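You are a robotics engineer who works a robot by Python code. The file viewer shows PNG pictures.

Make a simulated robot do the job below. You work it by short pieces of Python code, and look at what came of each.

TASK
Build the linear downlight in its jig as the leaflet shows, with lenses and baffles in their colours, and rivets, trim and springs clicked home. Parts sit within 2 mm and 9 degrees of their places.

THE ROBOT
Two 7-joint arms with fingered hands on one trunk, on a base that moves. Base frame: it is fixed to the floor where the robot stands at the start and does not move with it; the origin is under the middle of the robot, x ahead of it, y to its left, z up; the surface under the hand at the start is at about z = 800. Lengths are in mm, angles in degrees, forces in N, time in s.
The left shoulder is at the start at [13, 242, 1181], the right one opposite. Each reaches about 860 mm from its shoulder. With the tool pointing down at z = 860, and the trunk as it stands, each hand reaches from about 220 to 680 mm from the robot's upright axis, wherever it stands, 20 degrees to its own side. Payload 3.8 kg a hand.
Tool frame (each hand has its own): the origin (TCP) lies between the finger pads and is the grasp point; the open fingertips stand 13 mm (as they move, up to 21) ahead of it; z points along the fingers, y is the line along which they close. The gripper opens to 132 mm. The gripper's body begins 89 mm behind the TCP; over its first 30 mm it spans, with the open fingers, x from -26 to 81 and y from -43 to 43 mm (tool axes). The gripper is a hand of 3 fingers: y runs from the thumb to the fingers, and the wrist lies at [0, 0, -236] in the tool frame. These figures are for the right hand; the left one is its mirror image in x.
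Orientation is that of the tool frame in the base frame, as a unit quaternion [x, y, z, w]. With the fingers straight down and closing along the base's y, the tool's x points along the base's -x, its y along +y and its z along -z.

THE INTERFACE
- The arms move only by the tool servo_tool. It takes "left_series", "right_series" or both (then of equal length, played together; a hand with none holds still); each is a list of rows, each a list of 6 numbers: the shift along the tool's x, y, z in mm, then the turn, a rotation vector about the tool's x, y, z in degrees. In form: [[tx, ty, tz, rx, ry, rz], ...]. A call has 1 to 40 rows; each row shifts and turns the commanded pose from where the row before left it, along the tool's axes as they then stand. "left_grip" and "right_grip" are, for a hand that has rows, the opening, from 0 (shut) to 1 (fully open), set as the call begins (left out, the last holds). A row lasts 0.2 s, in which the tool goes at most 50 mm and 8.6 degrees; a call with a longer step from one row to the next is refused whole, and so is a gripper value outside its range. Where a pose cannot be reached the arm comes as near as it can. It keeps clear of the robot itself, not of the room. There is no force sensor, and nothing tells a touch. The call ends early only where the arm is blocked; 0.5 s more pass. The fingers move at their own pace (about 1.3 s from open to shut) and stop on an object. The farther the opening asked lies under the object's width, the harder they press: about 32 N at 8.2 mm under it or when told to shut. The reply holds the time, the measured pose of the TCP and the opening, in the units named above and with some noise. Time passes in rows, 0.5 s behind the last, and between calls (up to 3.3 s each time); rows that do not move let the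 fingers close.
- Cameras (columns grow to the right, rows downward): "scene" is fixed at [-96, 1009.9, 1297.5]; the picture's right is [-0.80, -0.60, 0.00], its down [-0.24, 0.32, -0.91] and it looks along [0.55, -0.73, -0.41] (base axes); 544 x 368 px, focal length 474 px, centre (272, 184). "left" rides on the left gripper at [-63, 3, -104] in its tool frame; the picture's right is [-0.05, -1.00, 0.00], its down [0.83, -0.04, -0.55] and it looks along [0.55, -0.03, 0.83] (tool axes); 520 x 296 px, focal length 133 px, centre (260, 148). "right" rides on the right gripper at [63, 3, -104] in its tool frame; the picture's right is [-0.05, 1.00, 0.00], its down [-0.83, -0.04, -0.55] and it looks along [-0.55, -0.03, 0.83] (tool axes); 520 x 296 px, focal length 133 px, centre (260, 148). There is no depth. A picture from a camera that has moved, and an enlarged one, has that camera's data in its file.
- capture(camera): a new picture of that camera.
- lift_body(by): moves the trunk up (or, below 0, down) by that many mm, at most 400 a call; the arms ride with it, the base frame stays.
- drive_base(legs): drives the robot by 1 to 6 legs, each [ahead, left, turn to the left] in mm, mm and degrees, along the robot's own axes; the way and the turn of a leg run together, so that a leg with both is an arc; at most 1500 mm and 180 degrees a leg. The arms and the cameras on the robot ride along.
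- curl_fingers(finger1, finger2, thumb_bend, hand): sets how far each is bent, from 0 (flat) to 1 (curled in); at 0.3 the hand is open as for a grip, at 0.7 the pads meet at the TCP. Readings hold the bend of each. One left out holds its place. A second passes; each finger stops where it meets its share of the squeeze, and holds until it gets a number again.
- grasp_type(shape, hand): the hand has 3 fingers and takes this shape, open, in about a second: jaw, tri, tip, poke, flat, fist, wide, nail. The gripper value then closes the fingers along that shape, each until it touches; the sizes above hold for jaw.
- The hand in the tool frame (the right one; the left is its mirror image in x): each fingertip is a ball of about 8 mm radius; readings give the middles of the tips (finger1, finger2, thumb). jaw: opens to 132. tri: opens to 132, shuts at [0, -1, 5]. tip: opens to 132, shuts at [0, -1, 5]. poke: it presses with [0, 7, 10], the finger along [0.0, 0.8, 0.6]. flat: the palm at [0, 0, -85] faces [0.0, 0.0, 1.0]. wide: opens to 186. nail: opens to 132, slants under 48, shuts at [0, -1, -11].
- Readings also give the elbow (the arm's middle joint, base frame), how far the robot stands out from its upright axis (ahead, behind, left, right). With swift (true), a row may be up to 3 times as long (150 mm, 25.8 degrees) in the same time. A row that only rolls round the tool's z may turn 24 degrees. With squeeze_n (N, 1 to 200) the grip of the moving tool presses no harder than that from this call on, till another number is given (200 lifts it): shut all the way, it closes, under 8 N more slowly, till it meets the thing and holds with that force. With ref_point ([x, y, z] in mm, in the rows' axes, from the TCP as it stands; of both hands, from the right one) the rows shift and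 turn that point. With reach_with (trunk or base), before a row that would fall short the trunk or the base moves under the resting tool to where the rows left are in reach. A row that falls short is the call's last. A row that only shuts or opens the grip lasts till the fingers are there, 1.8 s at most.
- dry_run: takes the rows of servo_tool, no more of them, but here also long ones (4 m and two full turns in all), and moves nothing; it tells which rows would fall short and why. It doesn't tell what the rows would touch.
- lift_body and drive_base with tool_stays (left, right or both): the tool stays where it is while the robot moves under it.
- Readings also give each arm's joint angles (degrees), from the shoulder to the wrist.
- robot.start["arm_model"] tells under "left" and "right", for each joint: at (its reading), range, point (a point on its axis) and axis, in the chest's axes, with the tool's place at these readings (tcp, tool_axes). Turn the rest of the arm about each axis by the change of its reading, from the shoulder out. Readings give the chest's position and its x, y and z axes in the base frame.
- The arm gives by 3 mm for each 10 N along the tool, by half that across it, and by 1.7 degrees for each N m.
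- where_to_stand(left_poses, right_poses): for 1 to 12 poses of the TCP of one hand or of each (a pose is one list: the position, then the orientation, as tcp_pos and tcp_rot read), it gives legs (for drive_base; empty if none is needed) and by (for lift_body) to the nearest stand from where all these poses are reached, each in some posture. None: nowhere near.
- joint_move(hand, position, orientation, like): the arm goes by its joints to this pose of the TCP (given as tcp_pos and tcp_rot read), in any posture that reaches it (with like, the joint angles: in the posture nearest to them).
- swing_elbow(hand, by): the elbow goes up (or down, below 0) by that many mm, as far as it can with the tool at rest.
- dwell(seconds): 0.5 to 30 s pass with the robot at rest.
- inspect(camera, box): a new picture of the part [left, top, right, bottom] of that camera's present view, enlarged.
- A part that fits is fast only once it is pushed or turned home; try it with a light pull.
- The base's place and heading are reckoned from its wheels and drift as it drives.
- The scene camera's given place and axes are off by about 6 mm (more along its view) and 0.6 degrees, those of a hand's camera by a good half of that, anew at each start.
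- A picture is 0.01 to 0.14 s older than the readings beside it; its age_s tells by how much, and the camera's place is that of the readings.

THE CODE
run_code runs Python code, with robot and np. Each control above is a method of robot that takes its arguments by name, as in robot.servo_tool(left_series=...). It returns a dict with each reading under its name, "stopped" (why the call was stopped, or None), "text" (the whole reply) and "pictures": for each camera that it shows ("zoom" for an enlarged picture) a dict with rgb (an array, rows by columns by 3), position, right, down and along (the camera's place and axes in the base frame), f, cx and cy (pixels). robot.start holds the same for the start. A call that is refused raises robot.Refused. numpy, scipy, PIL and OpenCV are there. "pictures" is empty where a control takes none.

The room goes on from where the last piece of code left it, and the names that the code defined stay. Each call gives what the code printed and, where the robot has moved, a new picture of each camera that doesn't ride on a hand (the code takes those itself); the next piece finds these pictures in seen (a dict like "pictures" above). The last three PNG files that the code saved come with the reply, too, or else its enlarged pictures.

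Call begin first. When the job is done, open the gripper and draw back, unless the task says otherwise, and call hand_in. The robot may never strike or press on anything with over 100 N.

Request:
begin()

```text
The code runs in /workdir/runs/start0.
time: 0.0
left_tcp_pos: [267.6, 348.3, 1133.8]
left_tcp_rot: [0.0, 1.0, 0.0, 0.0]
left_finger_gap: 131.8
left_shape: jaw
left_bend: [0.3, 0.3, 0.3]
left_fingertips: [[-11.7, 74.4, 4.9], [11.8, 73.9, 5.6], [-0.6, -74.5, 3.7]]
left_joint angles: [29.8, 124.2, -1.6, 126.0, -50.5, 87.4, -53.1]
left_elbow: [15.7, 511.9, 1365.3]
right_tcp_pos: [367.7, 52.0, 1043.5]
right_tcp_rot: [0.0, 1.0, 0.0, 0.002]
right_finger_gap: 132.0
right_shape: jaw
right_bend: [0.3, 0.3, 0.3]
right_fingertips: [[11.3, 74.3, 4.2], [-12.6, 74.5, 4.8], [-0.2, -75.0, 3.8]]
right_joint angles: [95.5, 24.4, -58.6, 97.4, 91.8, -104.1, 2.3]
right_elbow: [351.2, -237.5, 1204.2]
trunk travel left (down, up): [-480.0, 1.0]
robot x, y, heading: [2.6, -0.3, -0.0]
stands out: [425.0, 280.0, 589.0, 316.0]
chest position: [-16.2, 1.2, 1181.6]
chest axes: [[0.9918, 0.0, -0.1276], [0.0, 1.0, 0.0], [0.1276, 0.0, 0.9918]]
at 0 s; pictures: scene
```

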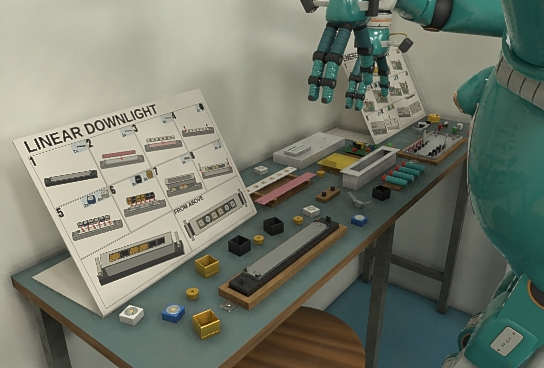

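```python
from PIL import Image
import json
def save(p,name,scale=1):
    im=Image.fromarray(np.asarray(p['rgb']).astype(np.uint8))
    if scale!=1: im=im.resize((int(im.width*scale),int(im.height*scale)),Image.LANCZOS)
    im.save(name)
print(robot.start.keys())
print(robot.start['arm_model'])
r=robot.inspect(camera='scene',box=[10,85,260,320])
print(r['text'])
p=r['pictures']['zoom']; print(p['rgb'].shape,{k:v for k,v in p.items() if k!='rgb'})
save(p,'a.png')
for c in ['left','right']:
    r=robot.capture(camera=c); p=r['pictures'][c]; save(p,c+'.png',2)
    print({k:v for k,v in p.items() if k!='rgb'})
```

```text
dict_keys(['stopped', 'text', 'time', 'left_tcp_pos', 'left_tcp_rot', 'left_finger_gap', 'left_shape', 'left_bend', 'left_fingertips', 'left_joint angles', 'left_elbow', 'right_tcp_pos', 'right_tcp_rot', 'right_finger_gap', 'right_shape', 'right_bend', 'right_fingertips', 'right_joint angles', 'right_elbow', 'trunk travel left (down, up)', 'robot x, y, heading', 'stands out', 'chest position', 'chest axes', 'pictures', 'arm_model'])
{'left': {'at': [29.75, 124.2, -1.64, 126.0, -50.53, 87.43, -53.11], 'range': [[-66.0, 170.0], [-23.0, 147.0], [-147.0, 147.0], [2.0, 144.0], [-164.0, 164.0], [-115.0, 115.0], [-172.0, 172.0]], 'point': [[20.0, 173.9, 0.0], [30.1, 242.1, 2.6], [16.1, 323.2, 53.4], [9.4, 508.6, 185.3], [97.3, 469.3, 211.3], [258.8, 348.0, 223.1], [265.9, 347.9, 168.6]], 'axis': [[0.0, -0.9553, -0.2955], [0.8682, -0.1467, 0.4741], [0.1452, -0.8385, -0.5252], [0.4496, 0.5288, -0.7199], [-0.7984, 0.5993, -0.0583], [0.5951, 0.8001, 0.0762], [-0.128, 0.0008, 0.9918]], 'slides': [False, False, False, False, False, False, False], 'tcp': [289.1, 347.8, -11.3], 'tool_axes': [[-0.9918, -0.0005, -0.128], [-0.0004, 1.0, -0.0008], [0.128, -0.0008, -0.9918]]},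 'right': {'at': [95.5, 24.42, -58.59, 97.38, 91.76, -104.1, 2.3], 'range': [[-66.0, 170.0], [-23.0, 147.0], [-147.0, 147.0], [2.0, 144.0], [-164.0, 164.0], [-115.0, 115.0], [-172.0, 172.0]], 'point': [[20.0, -173.9, 0.0], [40.3, -236.3, 21.4], [135.8, -245.2, 33.7], [360.4, -237.5, 70.2], [382.8, -144.2, 97.4], [368.6, 51.9, 145.3], [375.8, 51.9, 90.8]], 'axis': [[0.0, -0.9553, 0.2955], [0.0958, -0.2942, -0.9509], [0.9875, -0.0922, 0.128], [-0.1471, -0.2447, 0.9584], [-0.0703, 0.9691, 0.2366], [0.9907, 0.0401, 0.1302], [0.1303, 0.0002, -0.9915]], 'slides': [False, False, False, False, False, False, False], 'tcp': [399.4, 51.9, -89.0], 'tool_axes': [[-0.9915, 0.0001, -0.1303], [0.0001, 1.0, 0.0002], [0.1303, 0.0002, -0.9915]]}}
1.57 times; it has an f, cx and cy of its own
(368, 544, 3) {'position': array([ -96. , 1009.9, 1297.5]), 'right': array([-0.7989, -0.6014,  0.    ]), 'down': array([-0.2444,  0.3246, -0.9137]), 'along': array([ 0.5495, -0.73  , -0.4063]), 'f': 742.4, 'cx': 425.9, 'cy': 155.0, 'age_s': 0.084}
{'position': array([ 331.5,  351.2, 1238. ]), 'right': array([ 0.0508, -0.9987,  0.0015]), 'down': array([-0.8308, -0.0415,  0.555 ]), 'along': array([-0.5543, -0.0295, -0.8319]), 'f': 133.2, 'cx': 260.0, 'cy': 148.0, 'age_s': 0.032}
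{'position': array([ 304.9,   54.1, 1146.6]), 'right': array([5.180e-02, 9.986e-01, 3.000e-04]), 'down': array([ 0.8296, -0.0433,  0.5567]), 'along': array([ 0.556 , -0.0285, -0.8307]), 'f': 133.2, 'cx': 260.0, 'cy': 148.0, 'age_s': 0.033}
at 0 s; pictures: a.png, left.png, right.png
```

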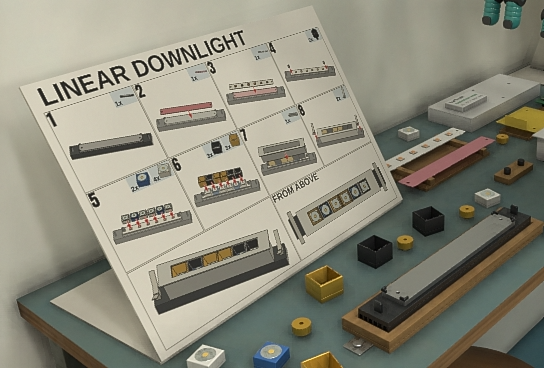

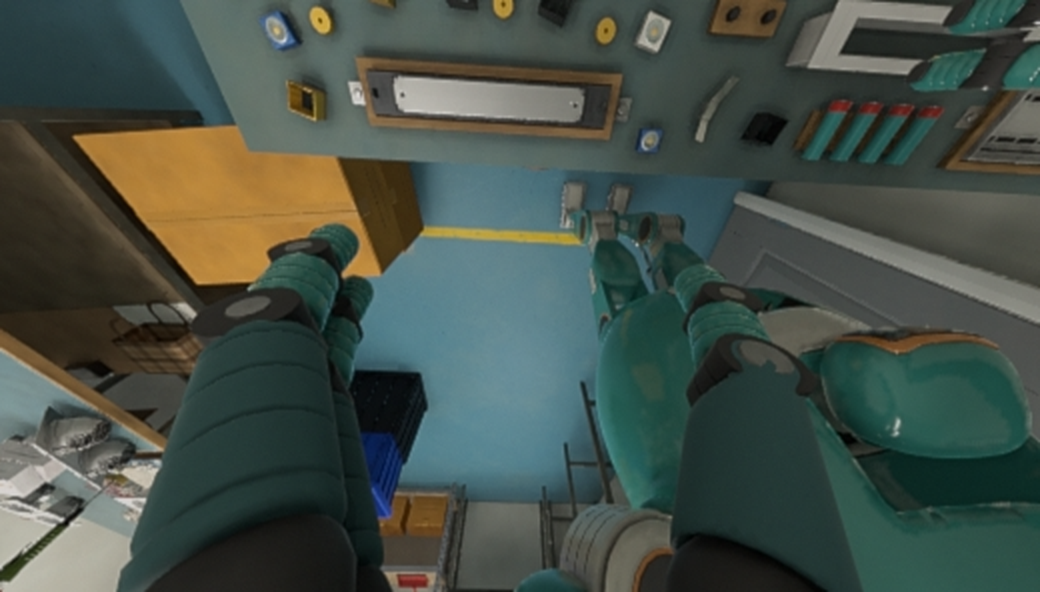

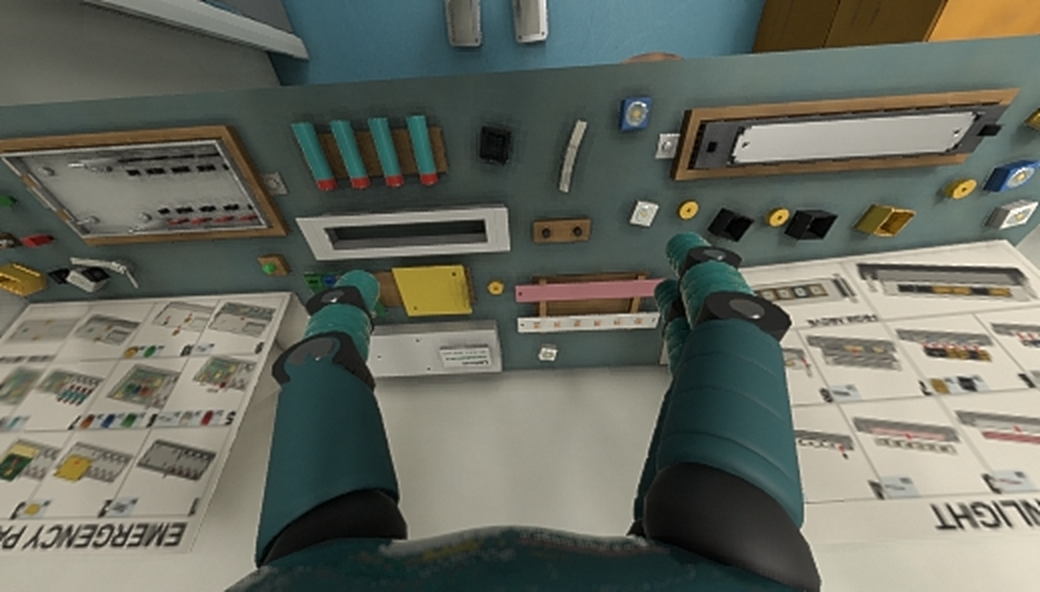

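```python
def zoom(cam,box,name=None,scale=1):
    r=robot.inspect(camera=cam,box=box); p=r['pictures']['zoom']
    if name: save(p,name,scale)
    return p
def mosaic(ps,name,cols=2,scale=1):
    ims=[np.asarray(p['rgb'] if isinstance(p,dict) else p).astype(np.uint8) for p in ps]
    h=max(i.shape[0] for i in ims); w=max(i.shape[1] for i in ims)
    rows=(len(ims)+cols-1)//cols
    M=np.zeros((rows*h,cols*w,3),np.uint8)
    for k,i in enumerate(ims):
        M[(k//cols)*h:(k//cols)*h+i.shape[0],(k%cols)*w:(k%cols)*w+i.shape[1]]=i
    im=Image.fromarray(M)
    if scale!=1: im=im.resize((int(im.width*scale),int(im.height*scale)),Image.LANCZOS)
    im.save(name)
mosaic([zoom('scene',b) for b in [[22,135,112,196],[85,120,175,181],[130,105,220,166],[150,95,240,156]]],'a.png',scale=1.4)
mosaic([zoom('scene',b) for b in [[48,187,138,248],[100,165,190,226],[140,150,230,211],[170,135,260,196]]],'b.png',scale=1.4)
mosaic([zoom('scene',b) for b in [[88,222,188,290],[165,185,255,246]]],'c.png',scale=1.5)
```

```text
at 0 s; pictures: a.png, b.png, c.png
```

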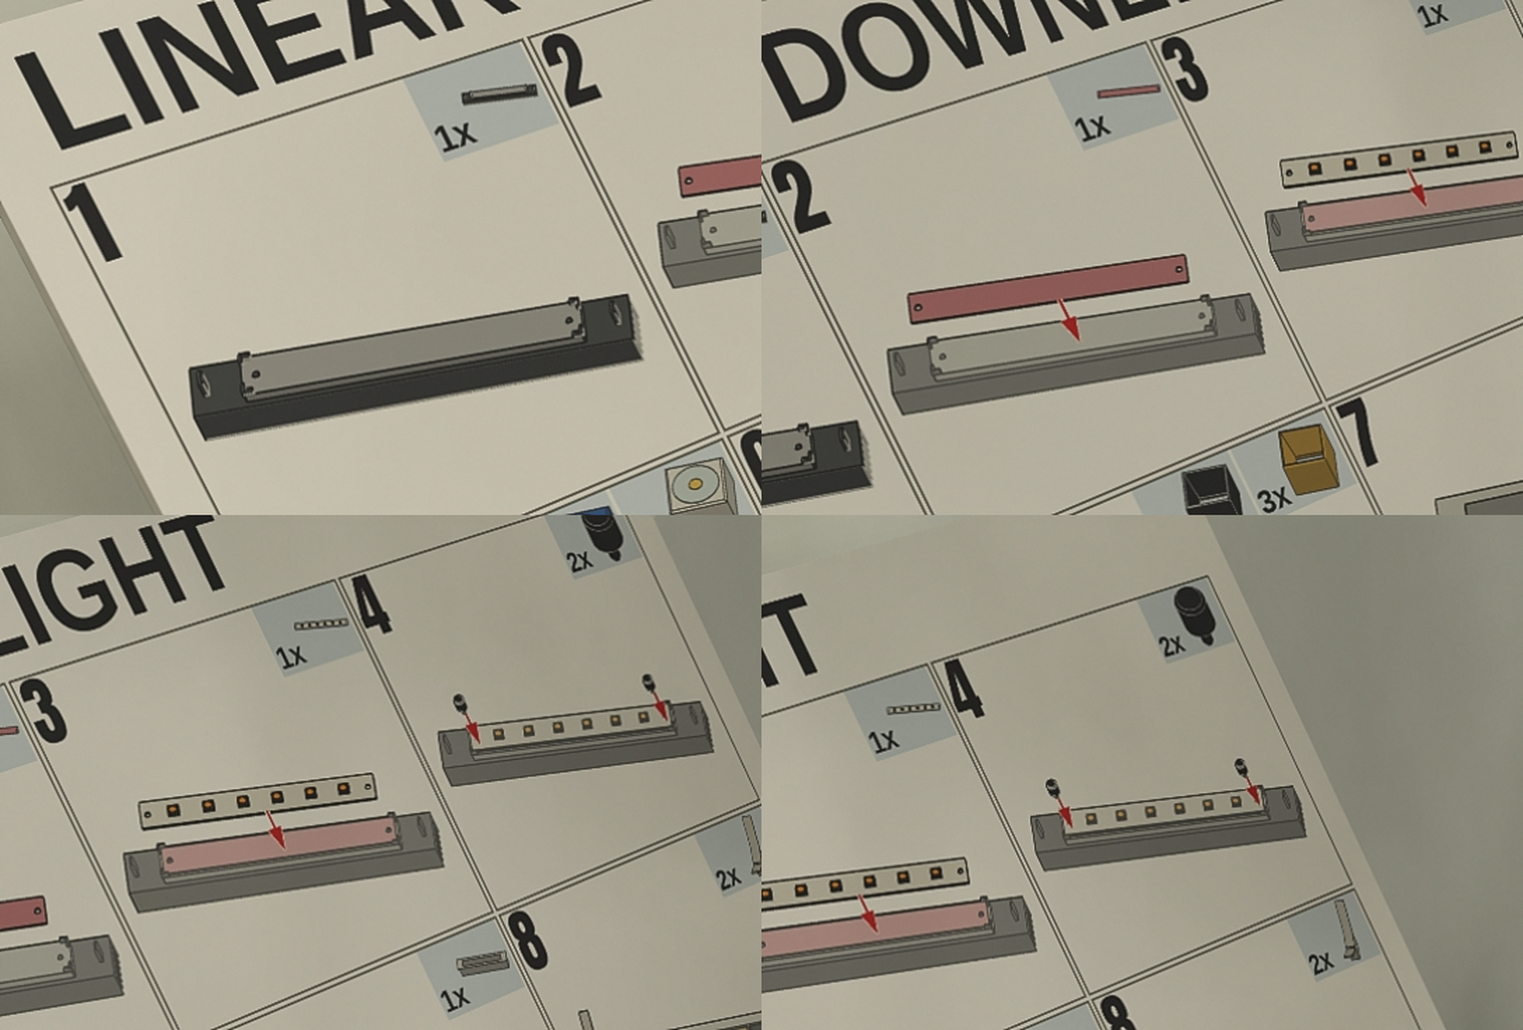

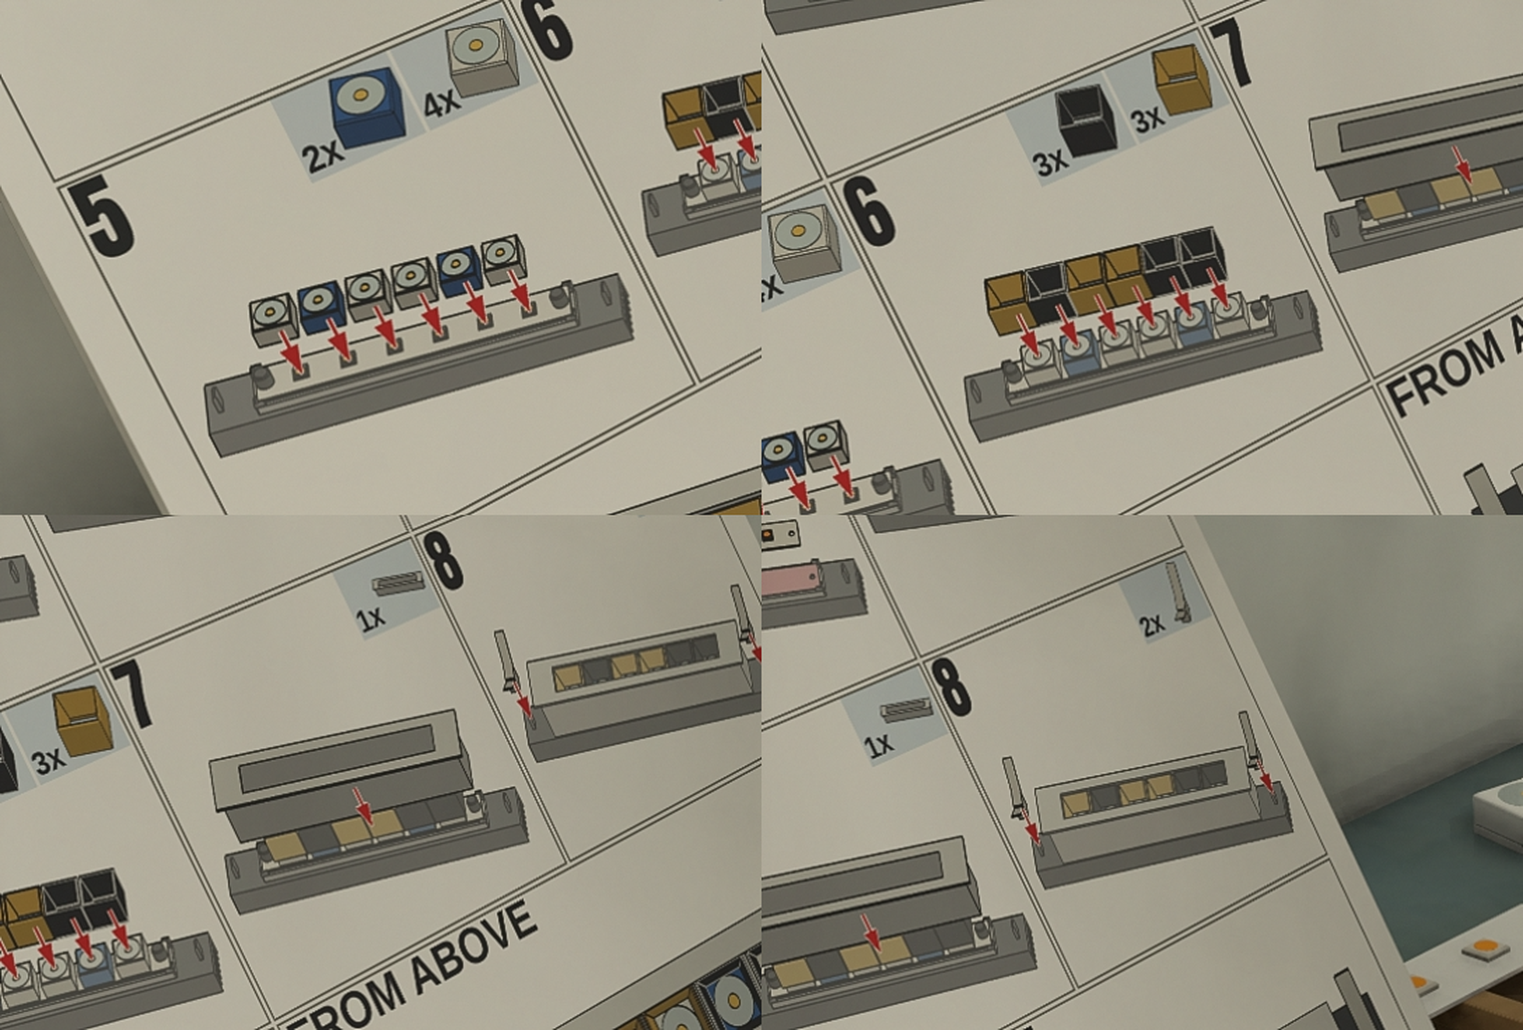

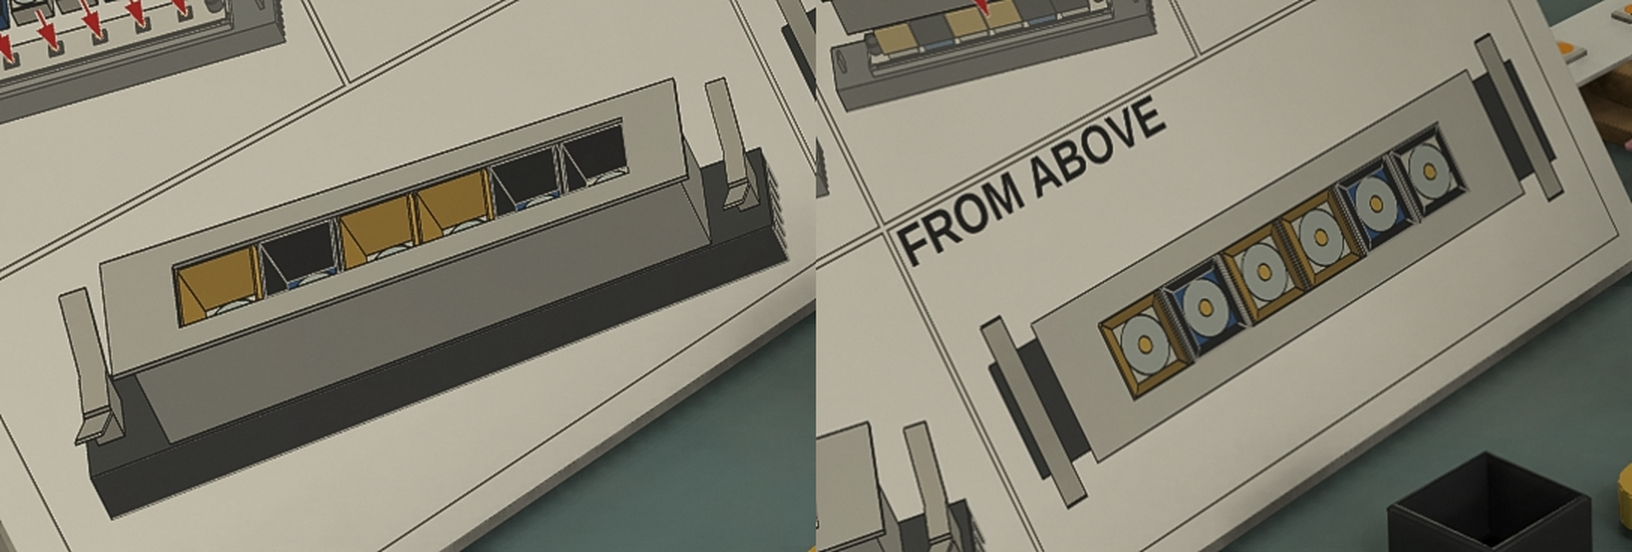

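```python
mosaic([zoom('scene',b) for b in [[110,275,240,363],[190,235,300,309],[265,200,365,268],[235,155,345,229]]],'a.png',scale=1.5)
mosaic([zoom('scene',b) for b in [[300,165,400,233],[315,135,425,209],[380,100,480,168],[260,120,360,188]]],'b.png',scale=1.5)
mosaic([zoom('right',b) for b in [[230,35,350,125],[330,35,520,135],[240,100,360,190],[130,40,270,150]]],'c.png',scale=1.5)
```

```text
at 0 s; pictures: a.png, b.png, c.png
```

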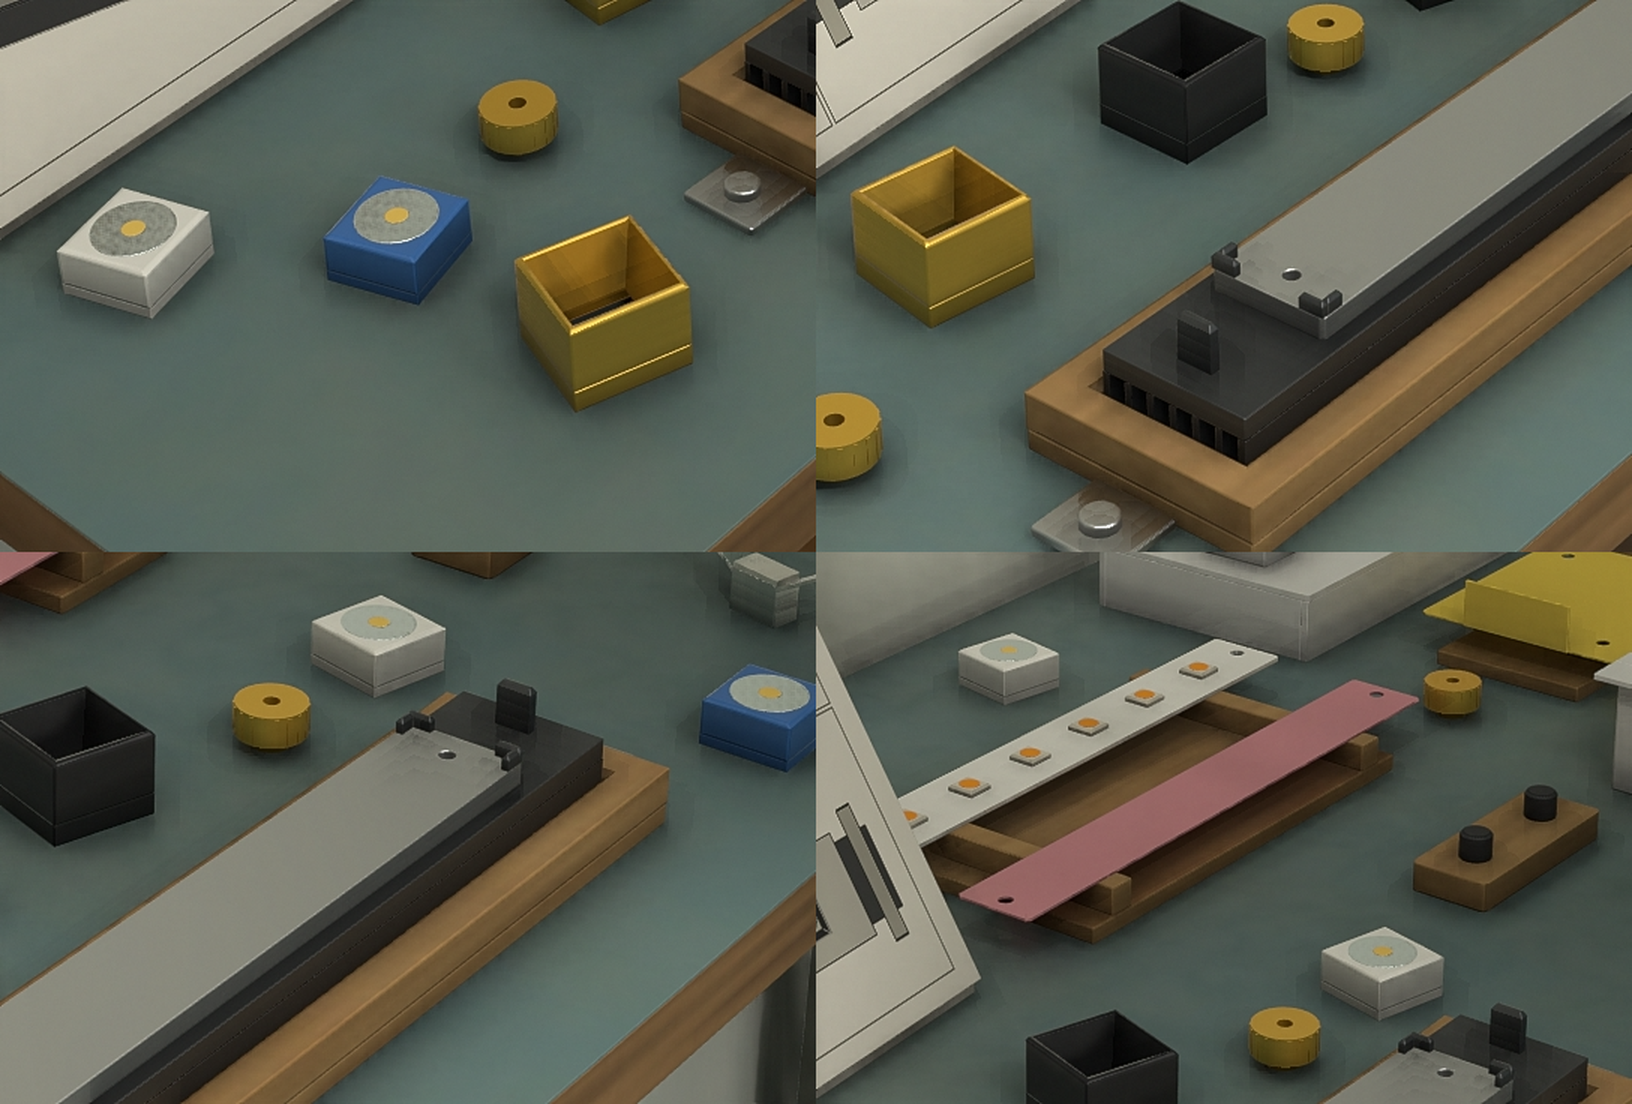

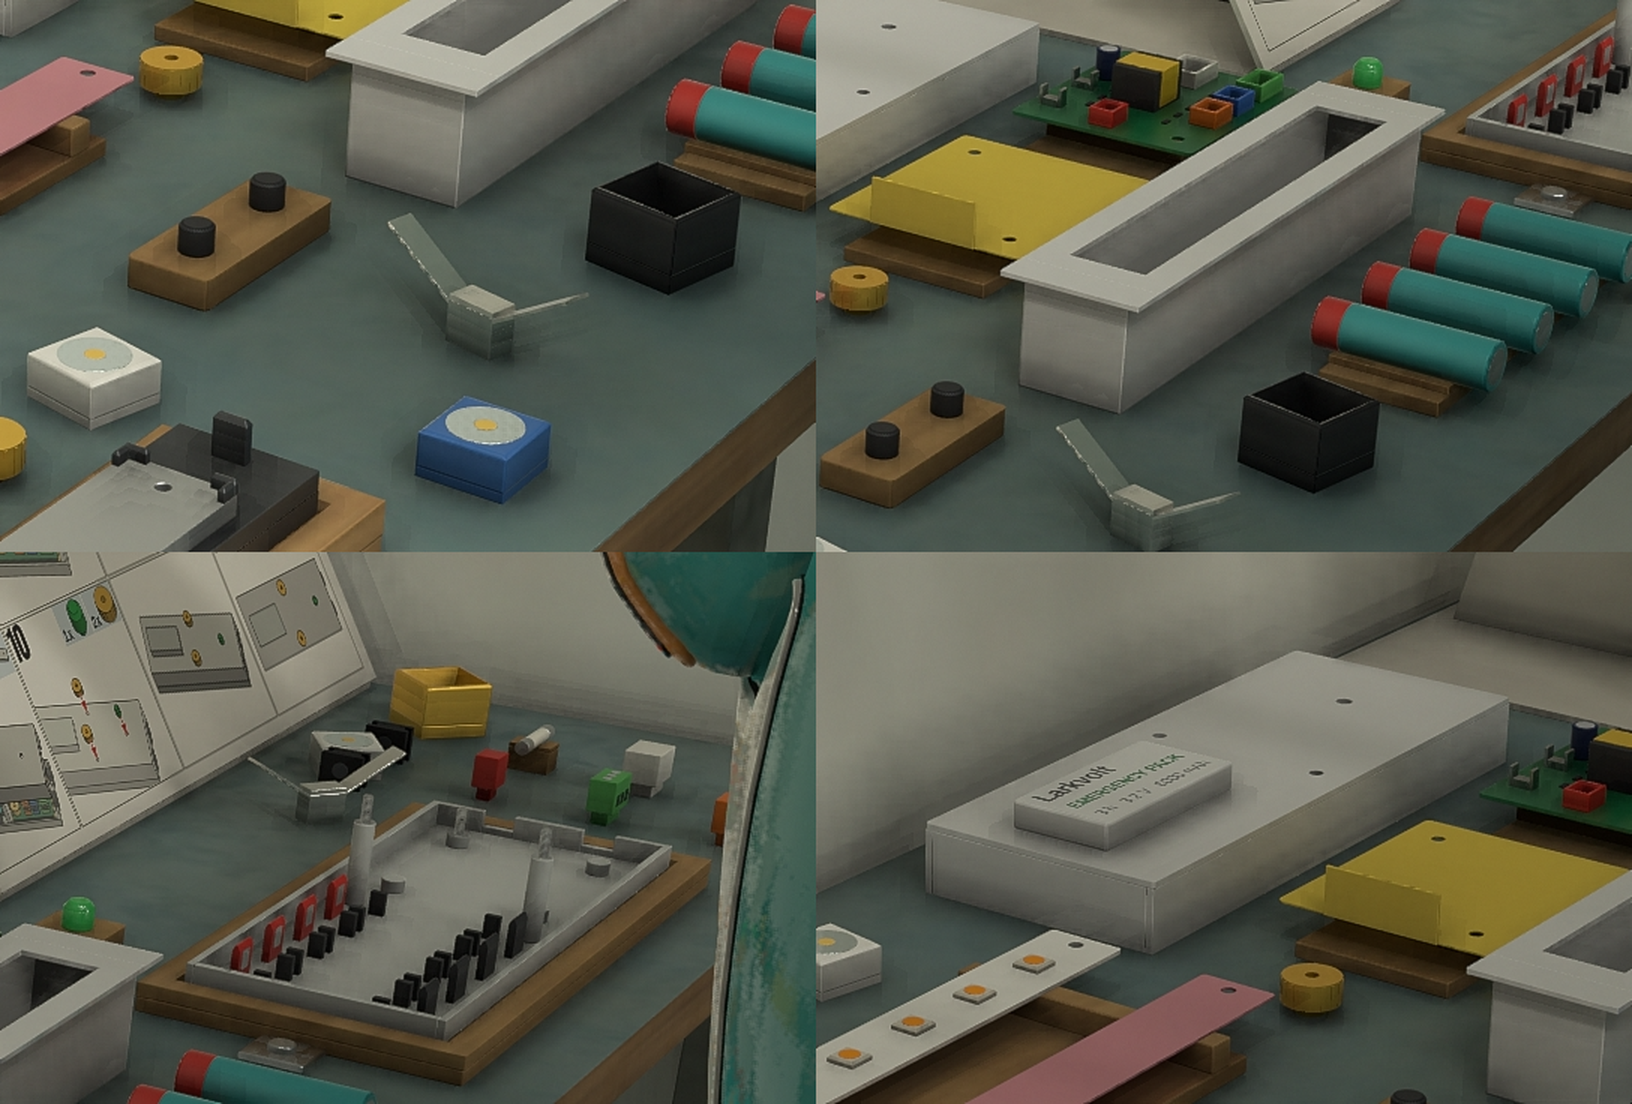

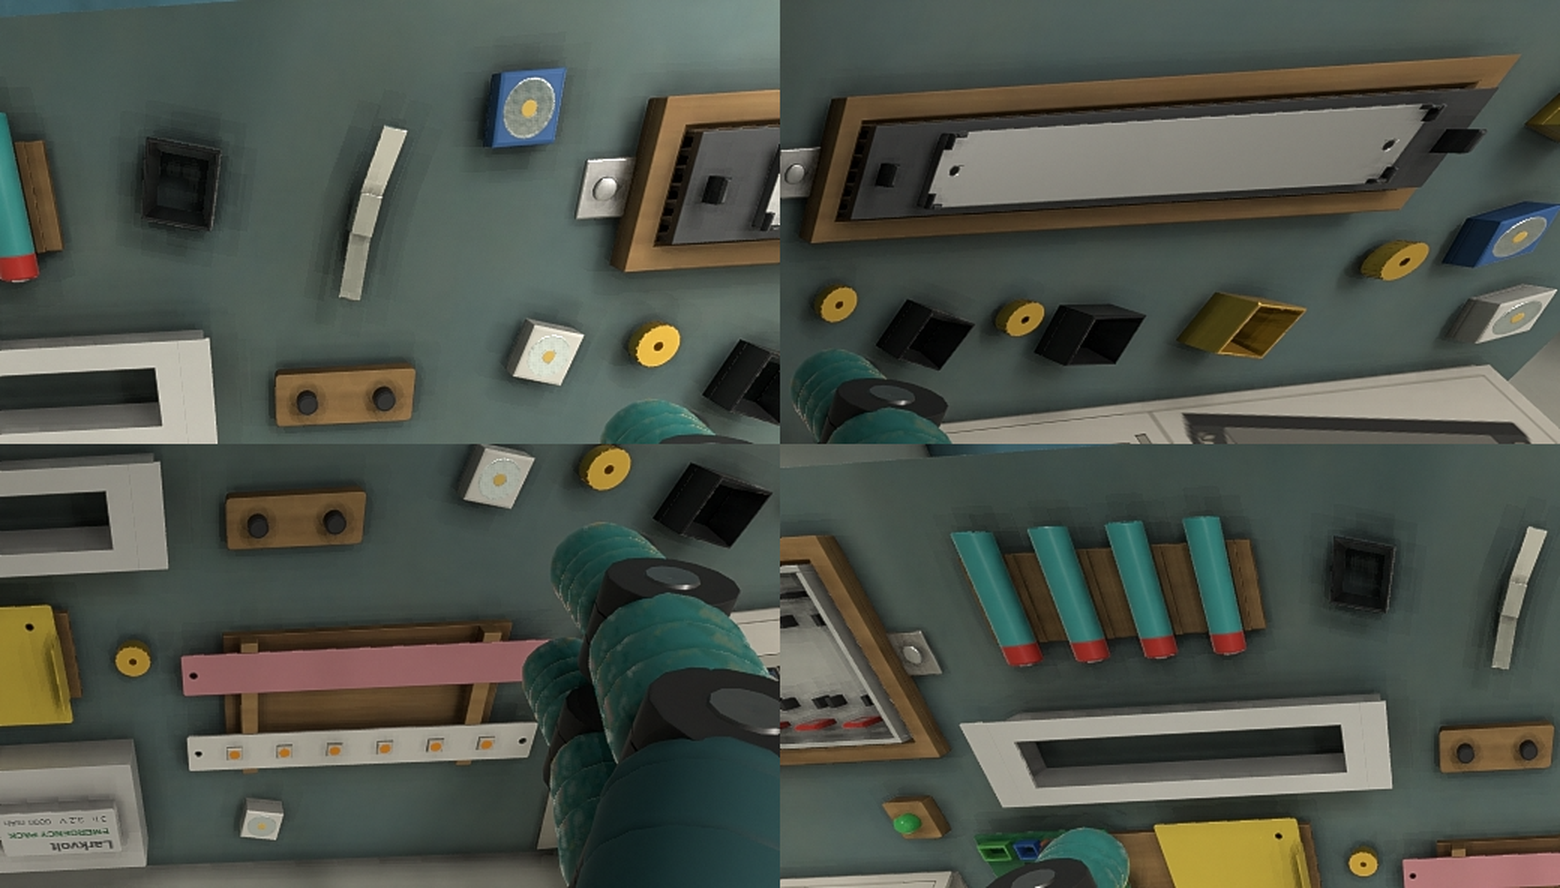

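```python
import cv2, time, pickle
from scipy.spatial.transform import Rotation as Rot
np.set_printoptions(precision=2,suppress=True,linewidth=160)
def camR(p): 
    M=np.array([p['right'],p['down'],p['along']],float).T
    u,s,vt=np.linalg.svd(M); return u@vt
def proj(p,X):
    X=np.asarray(X,float); c=(X-np.array(p['position']))@camR(p)
    return np.stack([p['f']*c[...,0]/c[...,2]+p['cx'],p['f']*c[...,1]/c[...,2]+p['cy']],-1),c[...,2]
def ray(p,u,v):
    d=camR(p)@np.array([(u-p['cx'])/p['f'],(v-p['cy'])/p['f'],1.]); return np.array(p['position'],float),d/np.linalg.norm(d)
def bp(p,u,v,z):
    o,d=ray(p,u,v); return o+d*(z-o[2])/d[2]
def tri(obs):
    A=np.zeros((3,3));b=np.zeros(3)
    for p,u,v in obs:
        o,d=ray(p,u,v); M=np.eye(3)-np.outer(d,d); A+=M;b+=M@o
    X=np.linalg.solve(A,b)
    return X,[float(np.linalg.norm(np.cross(X-ray(p,u,v)[0],ray(p,u,v)[1]))) for p,u,v in obs]
def ortho(p,xr,yr,z,s=2.0,grid=None,gain=1.0):
    # image: up=+x, left=+y
    W=int((yr[1]-yr[0])*s);H=int((xr[1]-xr[0])*s)
    ys=yr[1]-(np.arange(W)+.5)/s; xs=xr[1]-(np.arange(H)+.5)/s
    X=np.stack([np.repeat(xs[:,None],W,1),np.repeat(ys[None],H,0),np.full((H,W),z)],-1)
    uv,d=proj(p,X); uv[d<1]=-100
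    im=cv2.remap(np.asarray(p['rgb']).astype(np.uint8),(uv[...,0]-.5).astype(np.float32),(uv[...,1]-.5).astype(np.float32),cv2.INTER_CUBIC)
    if gain!=1: im=np.clip(255*(im/255.)**(1/gain),0,255).astype(np.uint8)
    if grid: im=addgrid(im,xr,yr,s,grid)
    return im
def addgrid(im,xr,yr,s,grid):
    im=im.copy();H,W=im.shape[:2]; ov=im.copy()
    for x in np.arange(np.ceil(xr[0]/grid)*grid,xr[1],grid):
        v=int(round((xr[1]-x)*s-.5)); cv2.line(ov,(0,v),(W,v),(255,255,0),1)
    for y in np.arange(np.ceil(yr[0]/grid)*grid,yr[1],grid):
        u=int(round((yr[1]-y)*s-.5)); cv2.line(ov,(u,0),(u,H),(255,255,0),1)
    im=cv2.addWeighted(im,.75,ov,.25,0)
    for x in np.arange(np.ceil(xr[0]/grid)*grid,xr[1],grid):
        v=int((xr[1]-x)*s); cv2.putText(im,'%d'%x,(2,v-2),0,.4,(255,255,0),1)
    for y in np.arange(np.ceil(yr[0]/grid)*grid,yr[1],grid):
        u=int((yr[1]-y)*s); cv2.putText(im,'%d'%y,(u+2,12),0,.4,(255,255,0),1)
    return im
def sv(im,name): Image.fromarray(im).save(name)
pR=robot.capture(camera='right')['pictures']['right']
pL=robot.capture(camera='left')['pictures']['left']
pS=robot.capture(camera='scene')['pictures']['scene']
a=ortho(pR,(200,720),(-800,800),800,1.1,50);b=ortho(pL,(200,720),(-800,800),800,1.1,50);c=ortho(pS,(200,720),(-800,800),800,1.1,50)
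sv(np.vstack([a,b,c]),'a.png')
```

```text
at 0 s; pictures: a.png
```

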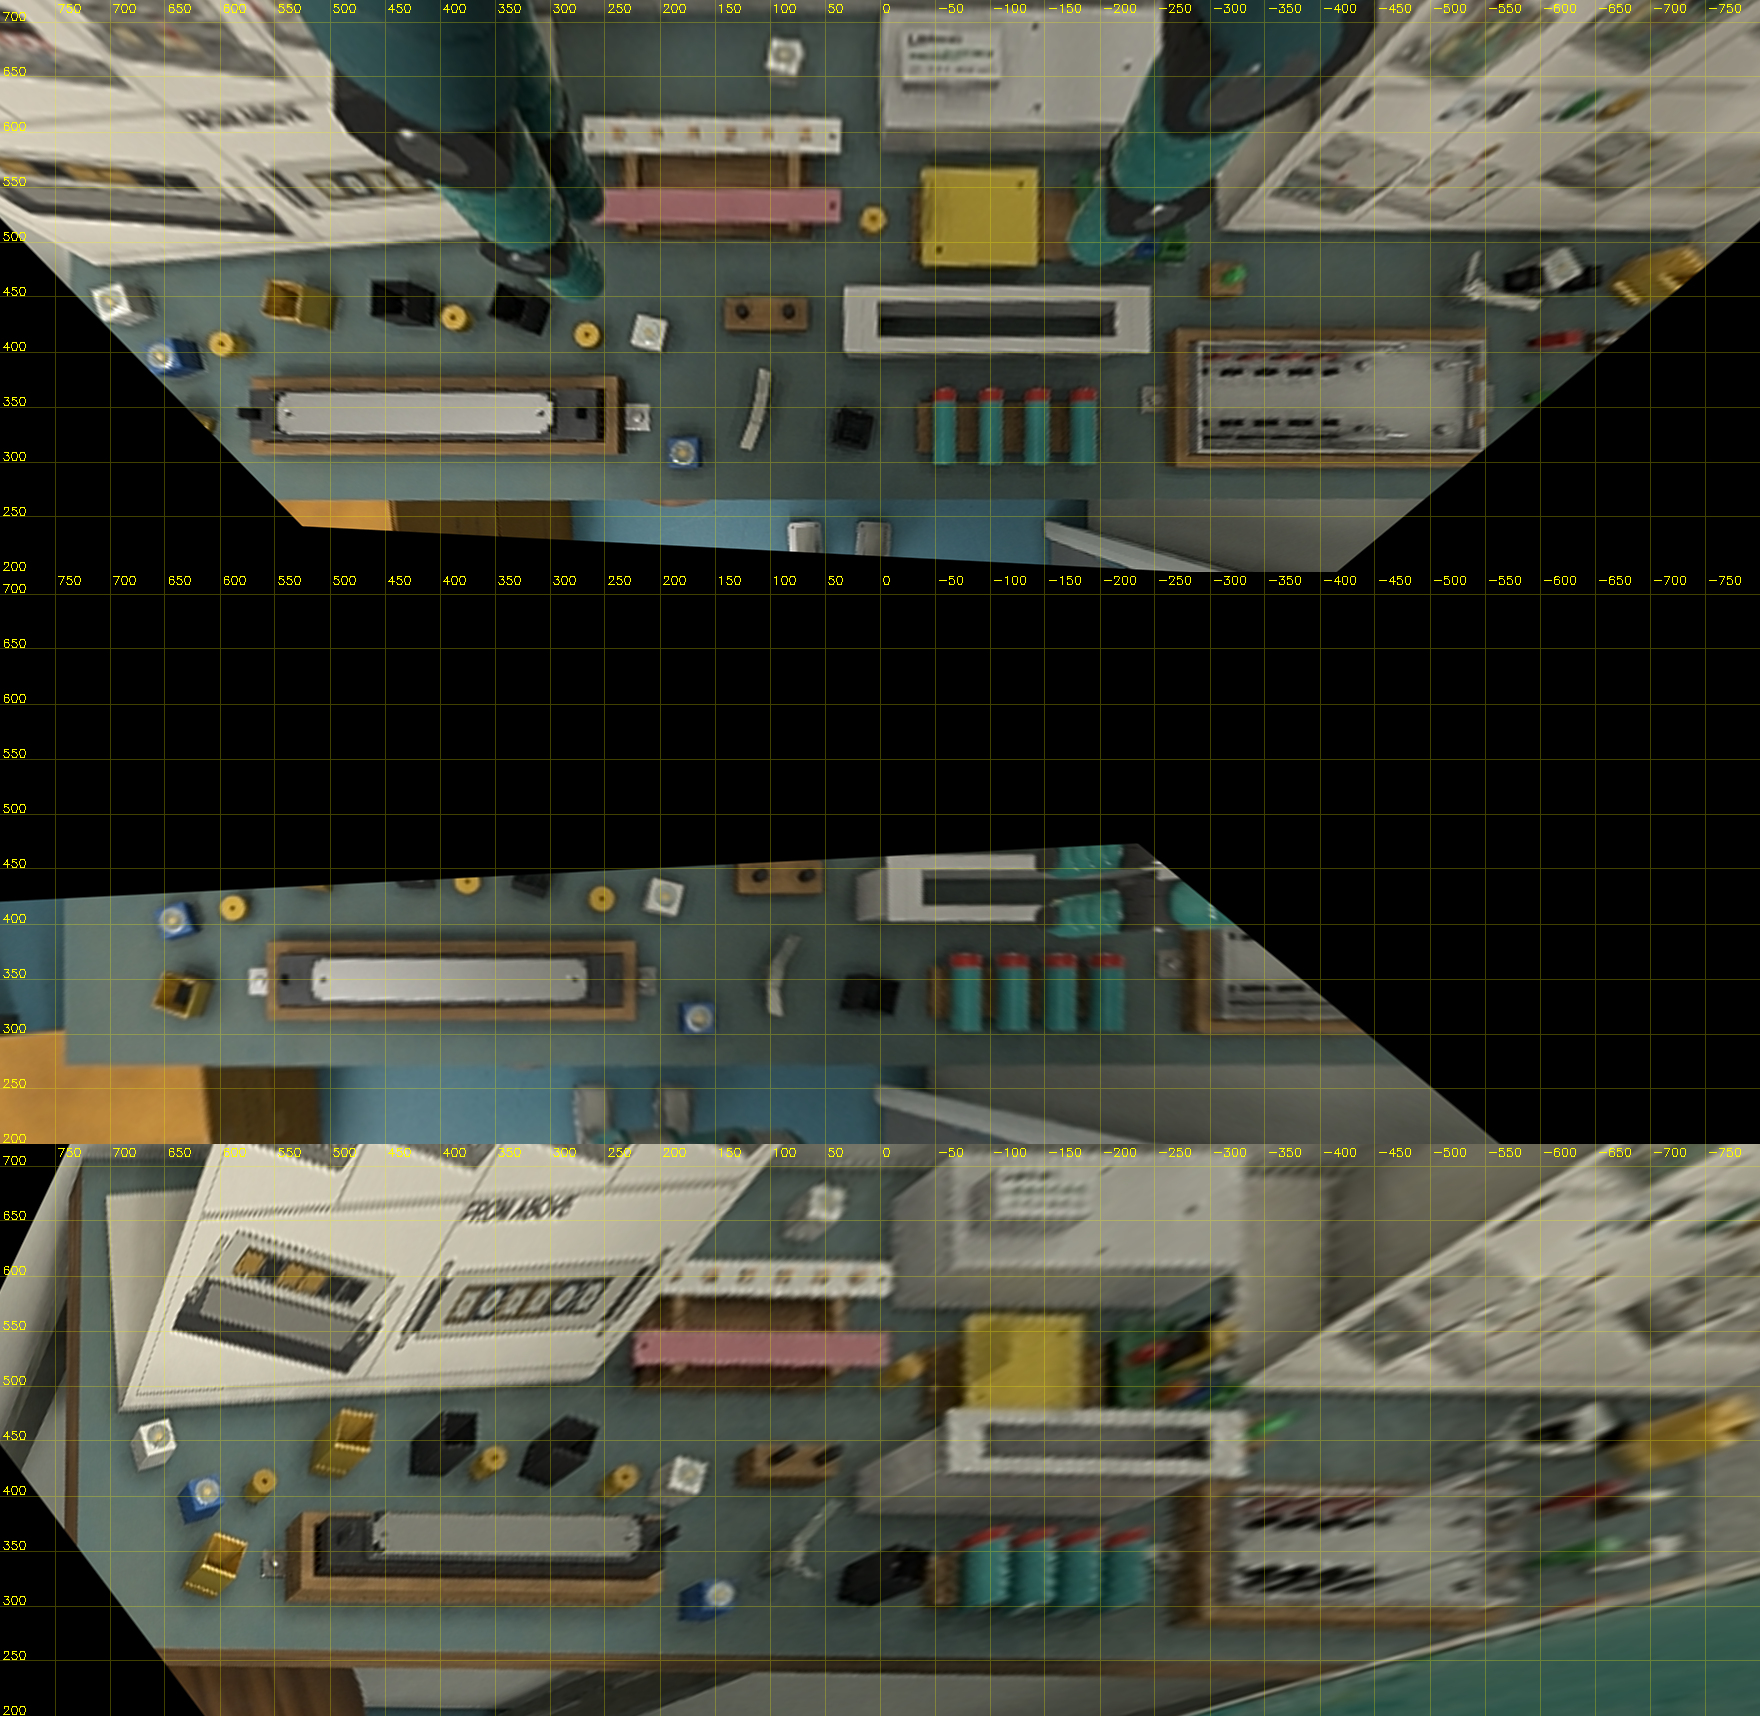

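```python
LAST={}
def upd(r):
    for k,v in r.items():
        if k not in('pictures','text'): LAST[k]=v
    return r
upd(robot.start)
def pose(h,r=None):
    r=r or LAST
    return np.array(r[h+'_tcp_pos'],float),Rot.from_quat(r[h+'_tcp_rot'])
def Rdown(yaw):
    # yaw: rotation about base z of the default down pose (yaw=0: tool y=+Y). yaw=-90: tool y=+X ; yaw=+90: tool y=-X
    return Rot.from_euler('z',yaw,degrees=True)*Rot.from_quat([0,1,0,0])
def P7(p,R): return [float(x) for x in p]+[float(x) for x in R.as_quat()]
def rows_to(p0,R0,p1,R1,step=40,astep=8,nmin=1):
    d=np.array(p1,float)-p0; rv=(R0.inv()*R1).as_rotvec(degrees=True)
    n=max(nmin,int(np.ceil(np.linalg.norm(d)/step)),int(np.ceil(np.linalg.norm(rv)/astep)))
    rows=[];R=R0
    for i in range(n):
        rows.append([float(x) for x in R.inv().apply(d/n)]+[float(x) for x in rv/n]); R=R*Rot.from_rotvec(rv/n,degrees=True)
    return rows
tests={'jigL':(345,530,830),'jigR':(345,250,830),'lensL':(440,670,805),'board':(587,148,820),'lensB':(655,85,805),'trim':(425,-100,840),'spr':(460,-520,805),'lensR':(465,-590,805),'bafR':(460,-690,810)}
for n,p in tests.items():
    for h in ['left','right']:
        out=[]
        for yaw in (-90,90):
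            r=robot.where_to_stand(**{h+'_poses':[P7(p,Rdown(yaw))]})
            out.append(r['text'][:120].replace('\n',' '))
        print(n,h,out)
```

```text
jigL left ['legs: [] by: 0.0', 'legs: [] by: 0.0']
jigL right ['legs: [[-75.0, 450.0, 0.0]] by: -100.0', 'legs: [[-75.0, 450.0, 0.0]] by: -100.0']
jigR left ['legs: [] by: 0.0', 'legs: [] by: 0.0']
jigR right ['legs: [[0.0, 0.0, 15.0]] by: -100.0', 'legs: [[0.0, 0.0, 15.0]] by: -100.0']
lensL left ['legs: [[-150.0, 300.0, 0.0], [0.0, 0.0, -15.0]] by: -100.0', 'legs: [[-150.0, 300.0, 0.0], [0.0, 0.0, -15.0]] by: -100.0']
lensL right ['legs: [[-75.0, 450.0, 0.0], [0.0, 0.0, 30.0]] by: -100.0', 'legs: [[-75.0, 450.0, 0.0], [0.0, 0.0, 30.0]] by: -100.0']
board left ['legs: [[0.0, 0.0, -15.0]] by: -100.0', 'legs: [[0.0, 0.0, -15.0]] by: -100.0']
board right ['legs: [[0.0, 0.0, 30.0]] by: -100.0', 'legs: [[0.0, 0.0, 30.0]] by: -100.0']
lensB left ['legs: [[0.0, 0.0, -30.0]] by: -100.0', 'legs: [[0.0, 0.0, -30.0]] by: -100.0']
lensB right ['legs: [[0.0, 0.0, 60.0]] by: 0.0', 'legs: [[0.0, 0.0, 60.0]] by: 0.0']
trim left ['legs: [] by: -200.0', 'legs: [] by: -200.0']
trim right ['legs: [] by: 0.0', 'legs: [] by: 0.0']
spr left ['legs: [[0.0, -150.0, 0.0], [0.0, 0.0, -60.0]] by: -100.0', 'legs: [[0.0, -150.0, 0.0], [0.0, 0.0, -60.0]] by: -100.0']
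spr right ['legs: [] by: -100.0', 'legs: [] by: -100.0']
lensR left ['legs: [[0.0, -225.0, 0.0], [0.0, 0.0, -60.0]] by: -100.0', 'legs: [[0.0, -225.0, 0.0], [0.0, 0.0, -60.0]] by: -100.0']
lensR right ['legs: [[0.0, -75.0, 0.0]] by: -100.0', 'legs: [[0.0, -75.0, 0.0]] by: -100.0']
bafR left ['legs: [[75.0, -300.0, 0.0], [0.0, 0.0, -60.0]] by: -100.0', 'legs: [[75.0, -300.0, 0.0], [0.0, 0.0, -60.0]] by: -100.0']
bafR right ['legs: [[0.0, -150.0, 0.0]] by: -100.0', 'legs: [[0.0, -150.0, 0.0]] by: -100.0']
at 0 s; pictures: scene
```

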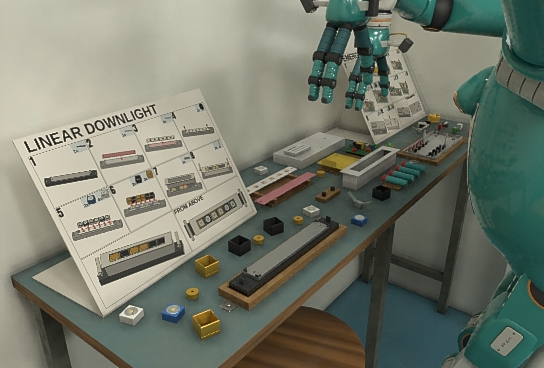

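```python
mosaic([zoom('left',[180,60,420,260]),zoom('scene',[240,170,544,368]),zoom('right',[130,0,400,60])],'a.png',scale=1.5)
for s in ['tri','tip','nail','poke','jaw']:
    r=upd(robot.grasp_type(shape=s,hand='right'))
    print(s,r['right_fingertips'],r['right_finger_gap'],r['right_bend'])
    if s in('tri','tip','nail','jaw'):
        for g in (0.4,0.3,0.2,0.1):
            r=upd(robot.servo_tool(right_series=[[0]*6],right_grip=g))
            print('   ',g,r['right_fingertips'],r['right_finger_gap'],r['right_bend'],r['time'])
print(r['text'])
```

```text
tri [[11.3, 74.3, 4.2], [-12.6, 74.5, 4.8], [-0.2, -75.0, 3.8]] 132.0 [0.3, 0.3, 0.3]
    0.4 [[12.0, 34.0, 4.6], [-11.9, 33.9, 4.9], [0.4, -34.1, 4.2]] 52.4 [0.54, 0.54, 0.54] 3.1
    0.3 [[12.1, 25.8, 5.2], [-11.9, 25.6, 5.3], [-0.5, -26.5, 4.6]] 37.7 [0.59, 0.59, 0.59] 4.2
    0.2 [[11.7, 19.6, 4.8], [-11.7, 19.8, 5.3], [0.2, -20.2, 3.1]] 26.9 [0.63, 0.63, 0.62] 5.3
    0.1 [[11.6, 10.5, 4.3], [-12.2, 10.0, 4.3], [-0.1, -10.6, 1.7]] 11.4 [0.7, 0.7, 0.67] 6.7
tip [[12.2, 72.0, 6.2], [-12.5, 72.0, 6.3], [-0.4, -73.1, 5.0]] 130.8 [0.31, 0.31, 0.32]
    0.4 [[12.2, 33.6, 5.4], [-12.5, 32.9, 5.2], [0.6, -34.9, 4.4]] 51.5 [0.55, 0.55, 0.54] 9.7
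    0.3 [[11.6, 25.7, 4.9], [-11.9, 25.8, 4.6], [0.2, -27.3, 4.2]] 37.2 [0.59, 0.59, 0.59] 10.8
    0.2 [[11.4, 20.4, 4.9], [-11.8, 19.6, 4.6], [0.3, -19.4, 3.5]] 26.0 [0.63, 0.63, 0.62] 11.8
    0.1 [[11.8, 13.9, 4.1], [-12.0, 13.9, 5.2], [-0.5, -14.6, 3.5]] 14.1 [0.67, 0.67, 0.66] 13.2
nail [[11.8, 71.3, 6.1], [-12.8, 72.9, 5.9], [0.1, -73.5, 4.9]] 131.0 [0.31, 0.31, 0.32]
    0.4 [[12.2, 33.6, -8.1], [-12.0, 34.1, -8.3], [0.1, -35.0, -8.1]] 52.7 [0.57, 0.57, 0.42] 16.4
    0.3 [[12.4, 27.4, -10.7], [-11.9, 28.7, -10.4], [0.3, -29.0, -12.1]] 40.8 [0.62, 0.62, 0.46] 17.4
    0.2 [[12.1, 20.1, -11.3], [-12.3, 20.7, -10.8], [-0.1, -21.9, -11.9]] 25.7 [0.68, 0.68, 0.51] 18.6
    0.1 [[11.8, 10.3, -12.5], [-11.8, 10.3, -12.0], [-0.7, -13.3, -14.0]] 11.4 [0.73, 0.73, 0.89] 19.8
poke [[11.5, 15.8, -19.5], [-11.7, 16.6, -19.0], [-0.1, 28.1, -14.2]] 0.2 [0.73, 0.73, 1.0]
jaw [[12.3, 71.9, 5.6], [-12.2, 72.2, 5.7], [0.8, -70.4, 6.9]] 131.5 [0.31, 0.31, 0.31]
    0.4 [[11.7, 33.0, 4.8], [-12.2, 32.0, 5.1], [-0.1, -34.3, 4.0]] 51.7 [0.55, 0.55, 0.54] 24.4
    0.3 [[11.7, 26.5, 4.9], [-11.1, 25.0, 5.2], [0.2, -27.1, 4.7]] 37.3 [0.59, 0.59, 0.59] 25.4
    0.2 [[11.6, 21.4, 5.6], [-11.6, 21.3, 5.0], [-0.1, -20.9, 4.6]] 24.6 [0.62, 0.62, 0.63] 26.6
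    0.1 [[12.4, 10.2, 4.3], [-11.3, 12.9, 4.1], [0.1, -11.3, 1.3]] 13.3 [0.69, 0.68, 0.67] 27.4
time: 27.4
left_tcp_pos: [267.6, 348.3, 1133.8]
left_tcp_rot: [0.0, 1.0, 0.0, 0.0]
left_finger_gap: 131.8
left_shape: jaw
left_bend: [0.3, 0.3, 0.3]
left_fingertips: [[-11.7, 74.4, 4.9], [11.8, 73.9, 5.6], [-0.6, -74.5, 3.7]]
left_joint angles: [29.8, 124.2, -1.6, 126.0, -50.5, 87.4, -53.1]
left_elbow: [15.7, 511.9, 1365.3]
right_tcp_pos: [367.7, 52.0, 1043.5]
right_tcp_rot: [0.0, 1.0, 0.0, 0.002]
right_finger_gap: 13.3
right_shape: jaw
right_bend: [0.69, 0.68, 0.67]
right_fingertips: [[12.4, 10.2, 4.3], [-11.3, 12.9, 4.1], [0.1, -11.3, 1.3]]
right_joint angles: [95.5, 24.4, -58.6, 97.4, 91.8, -104.1, 2.3]
right_elbow: [351.2, -237.5, 1204.2]
right joints allow a turn about the tool's z of: [170.0, -170.0]
trunk travel left (down, up): [-480.0, 1.0]
robot x, y, heading: [2.6, -0.3, -0.0]
stands out: [425.0, 280.0, 589.0, 316.0]
chest position: [-16.2, 1.2, 1181.6]
chest axes: [[0.9918, 0.0, -0.1276], [0.0, 1.0, 0.0], [0.1276, 0.0, 0.9918]]
at 27 s; pictures: scene, a.png
```

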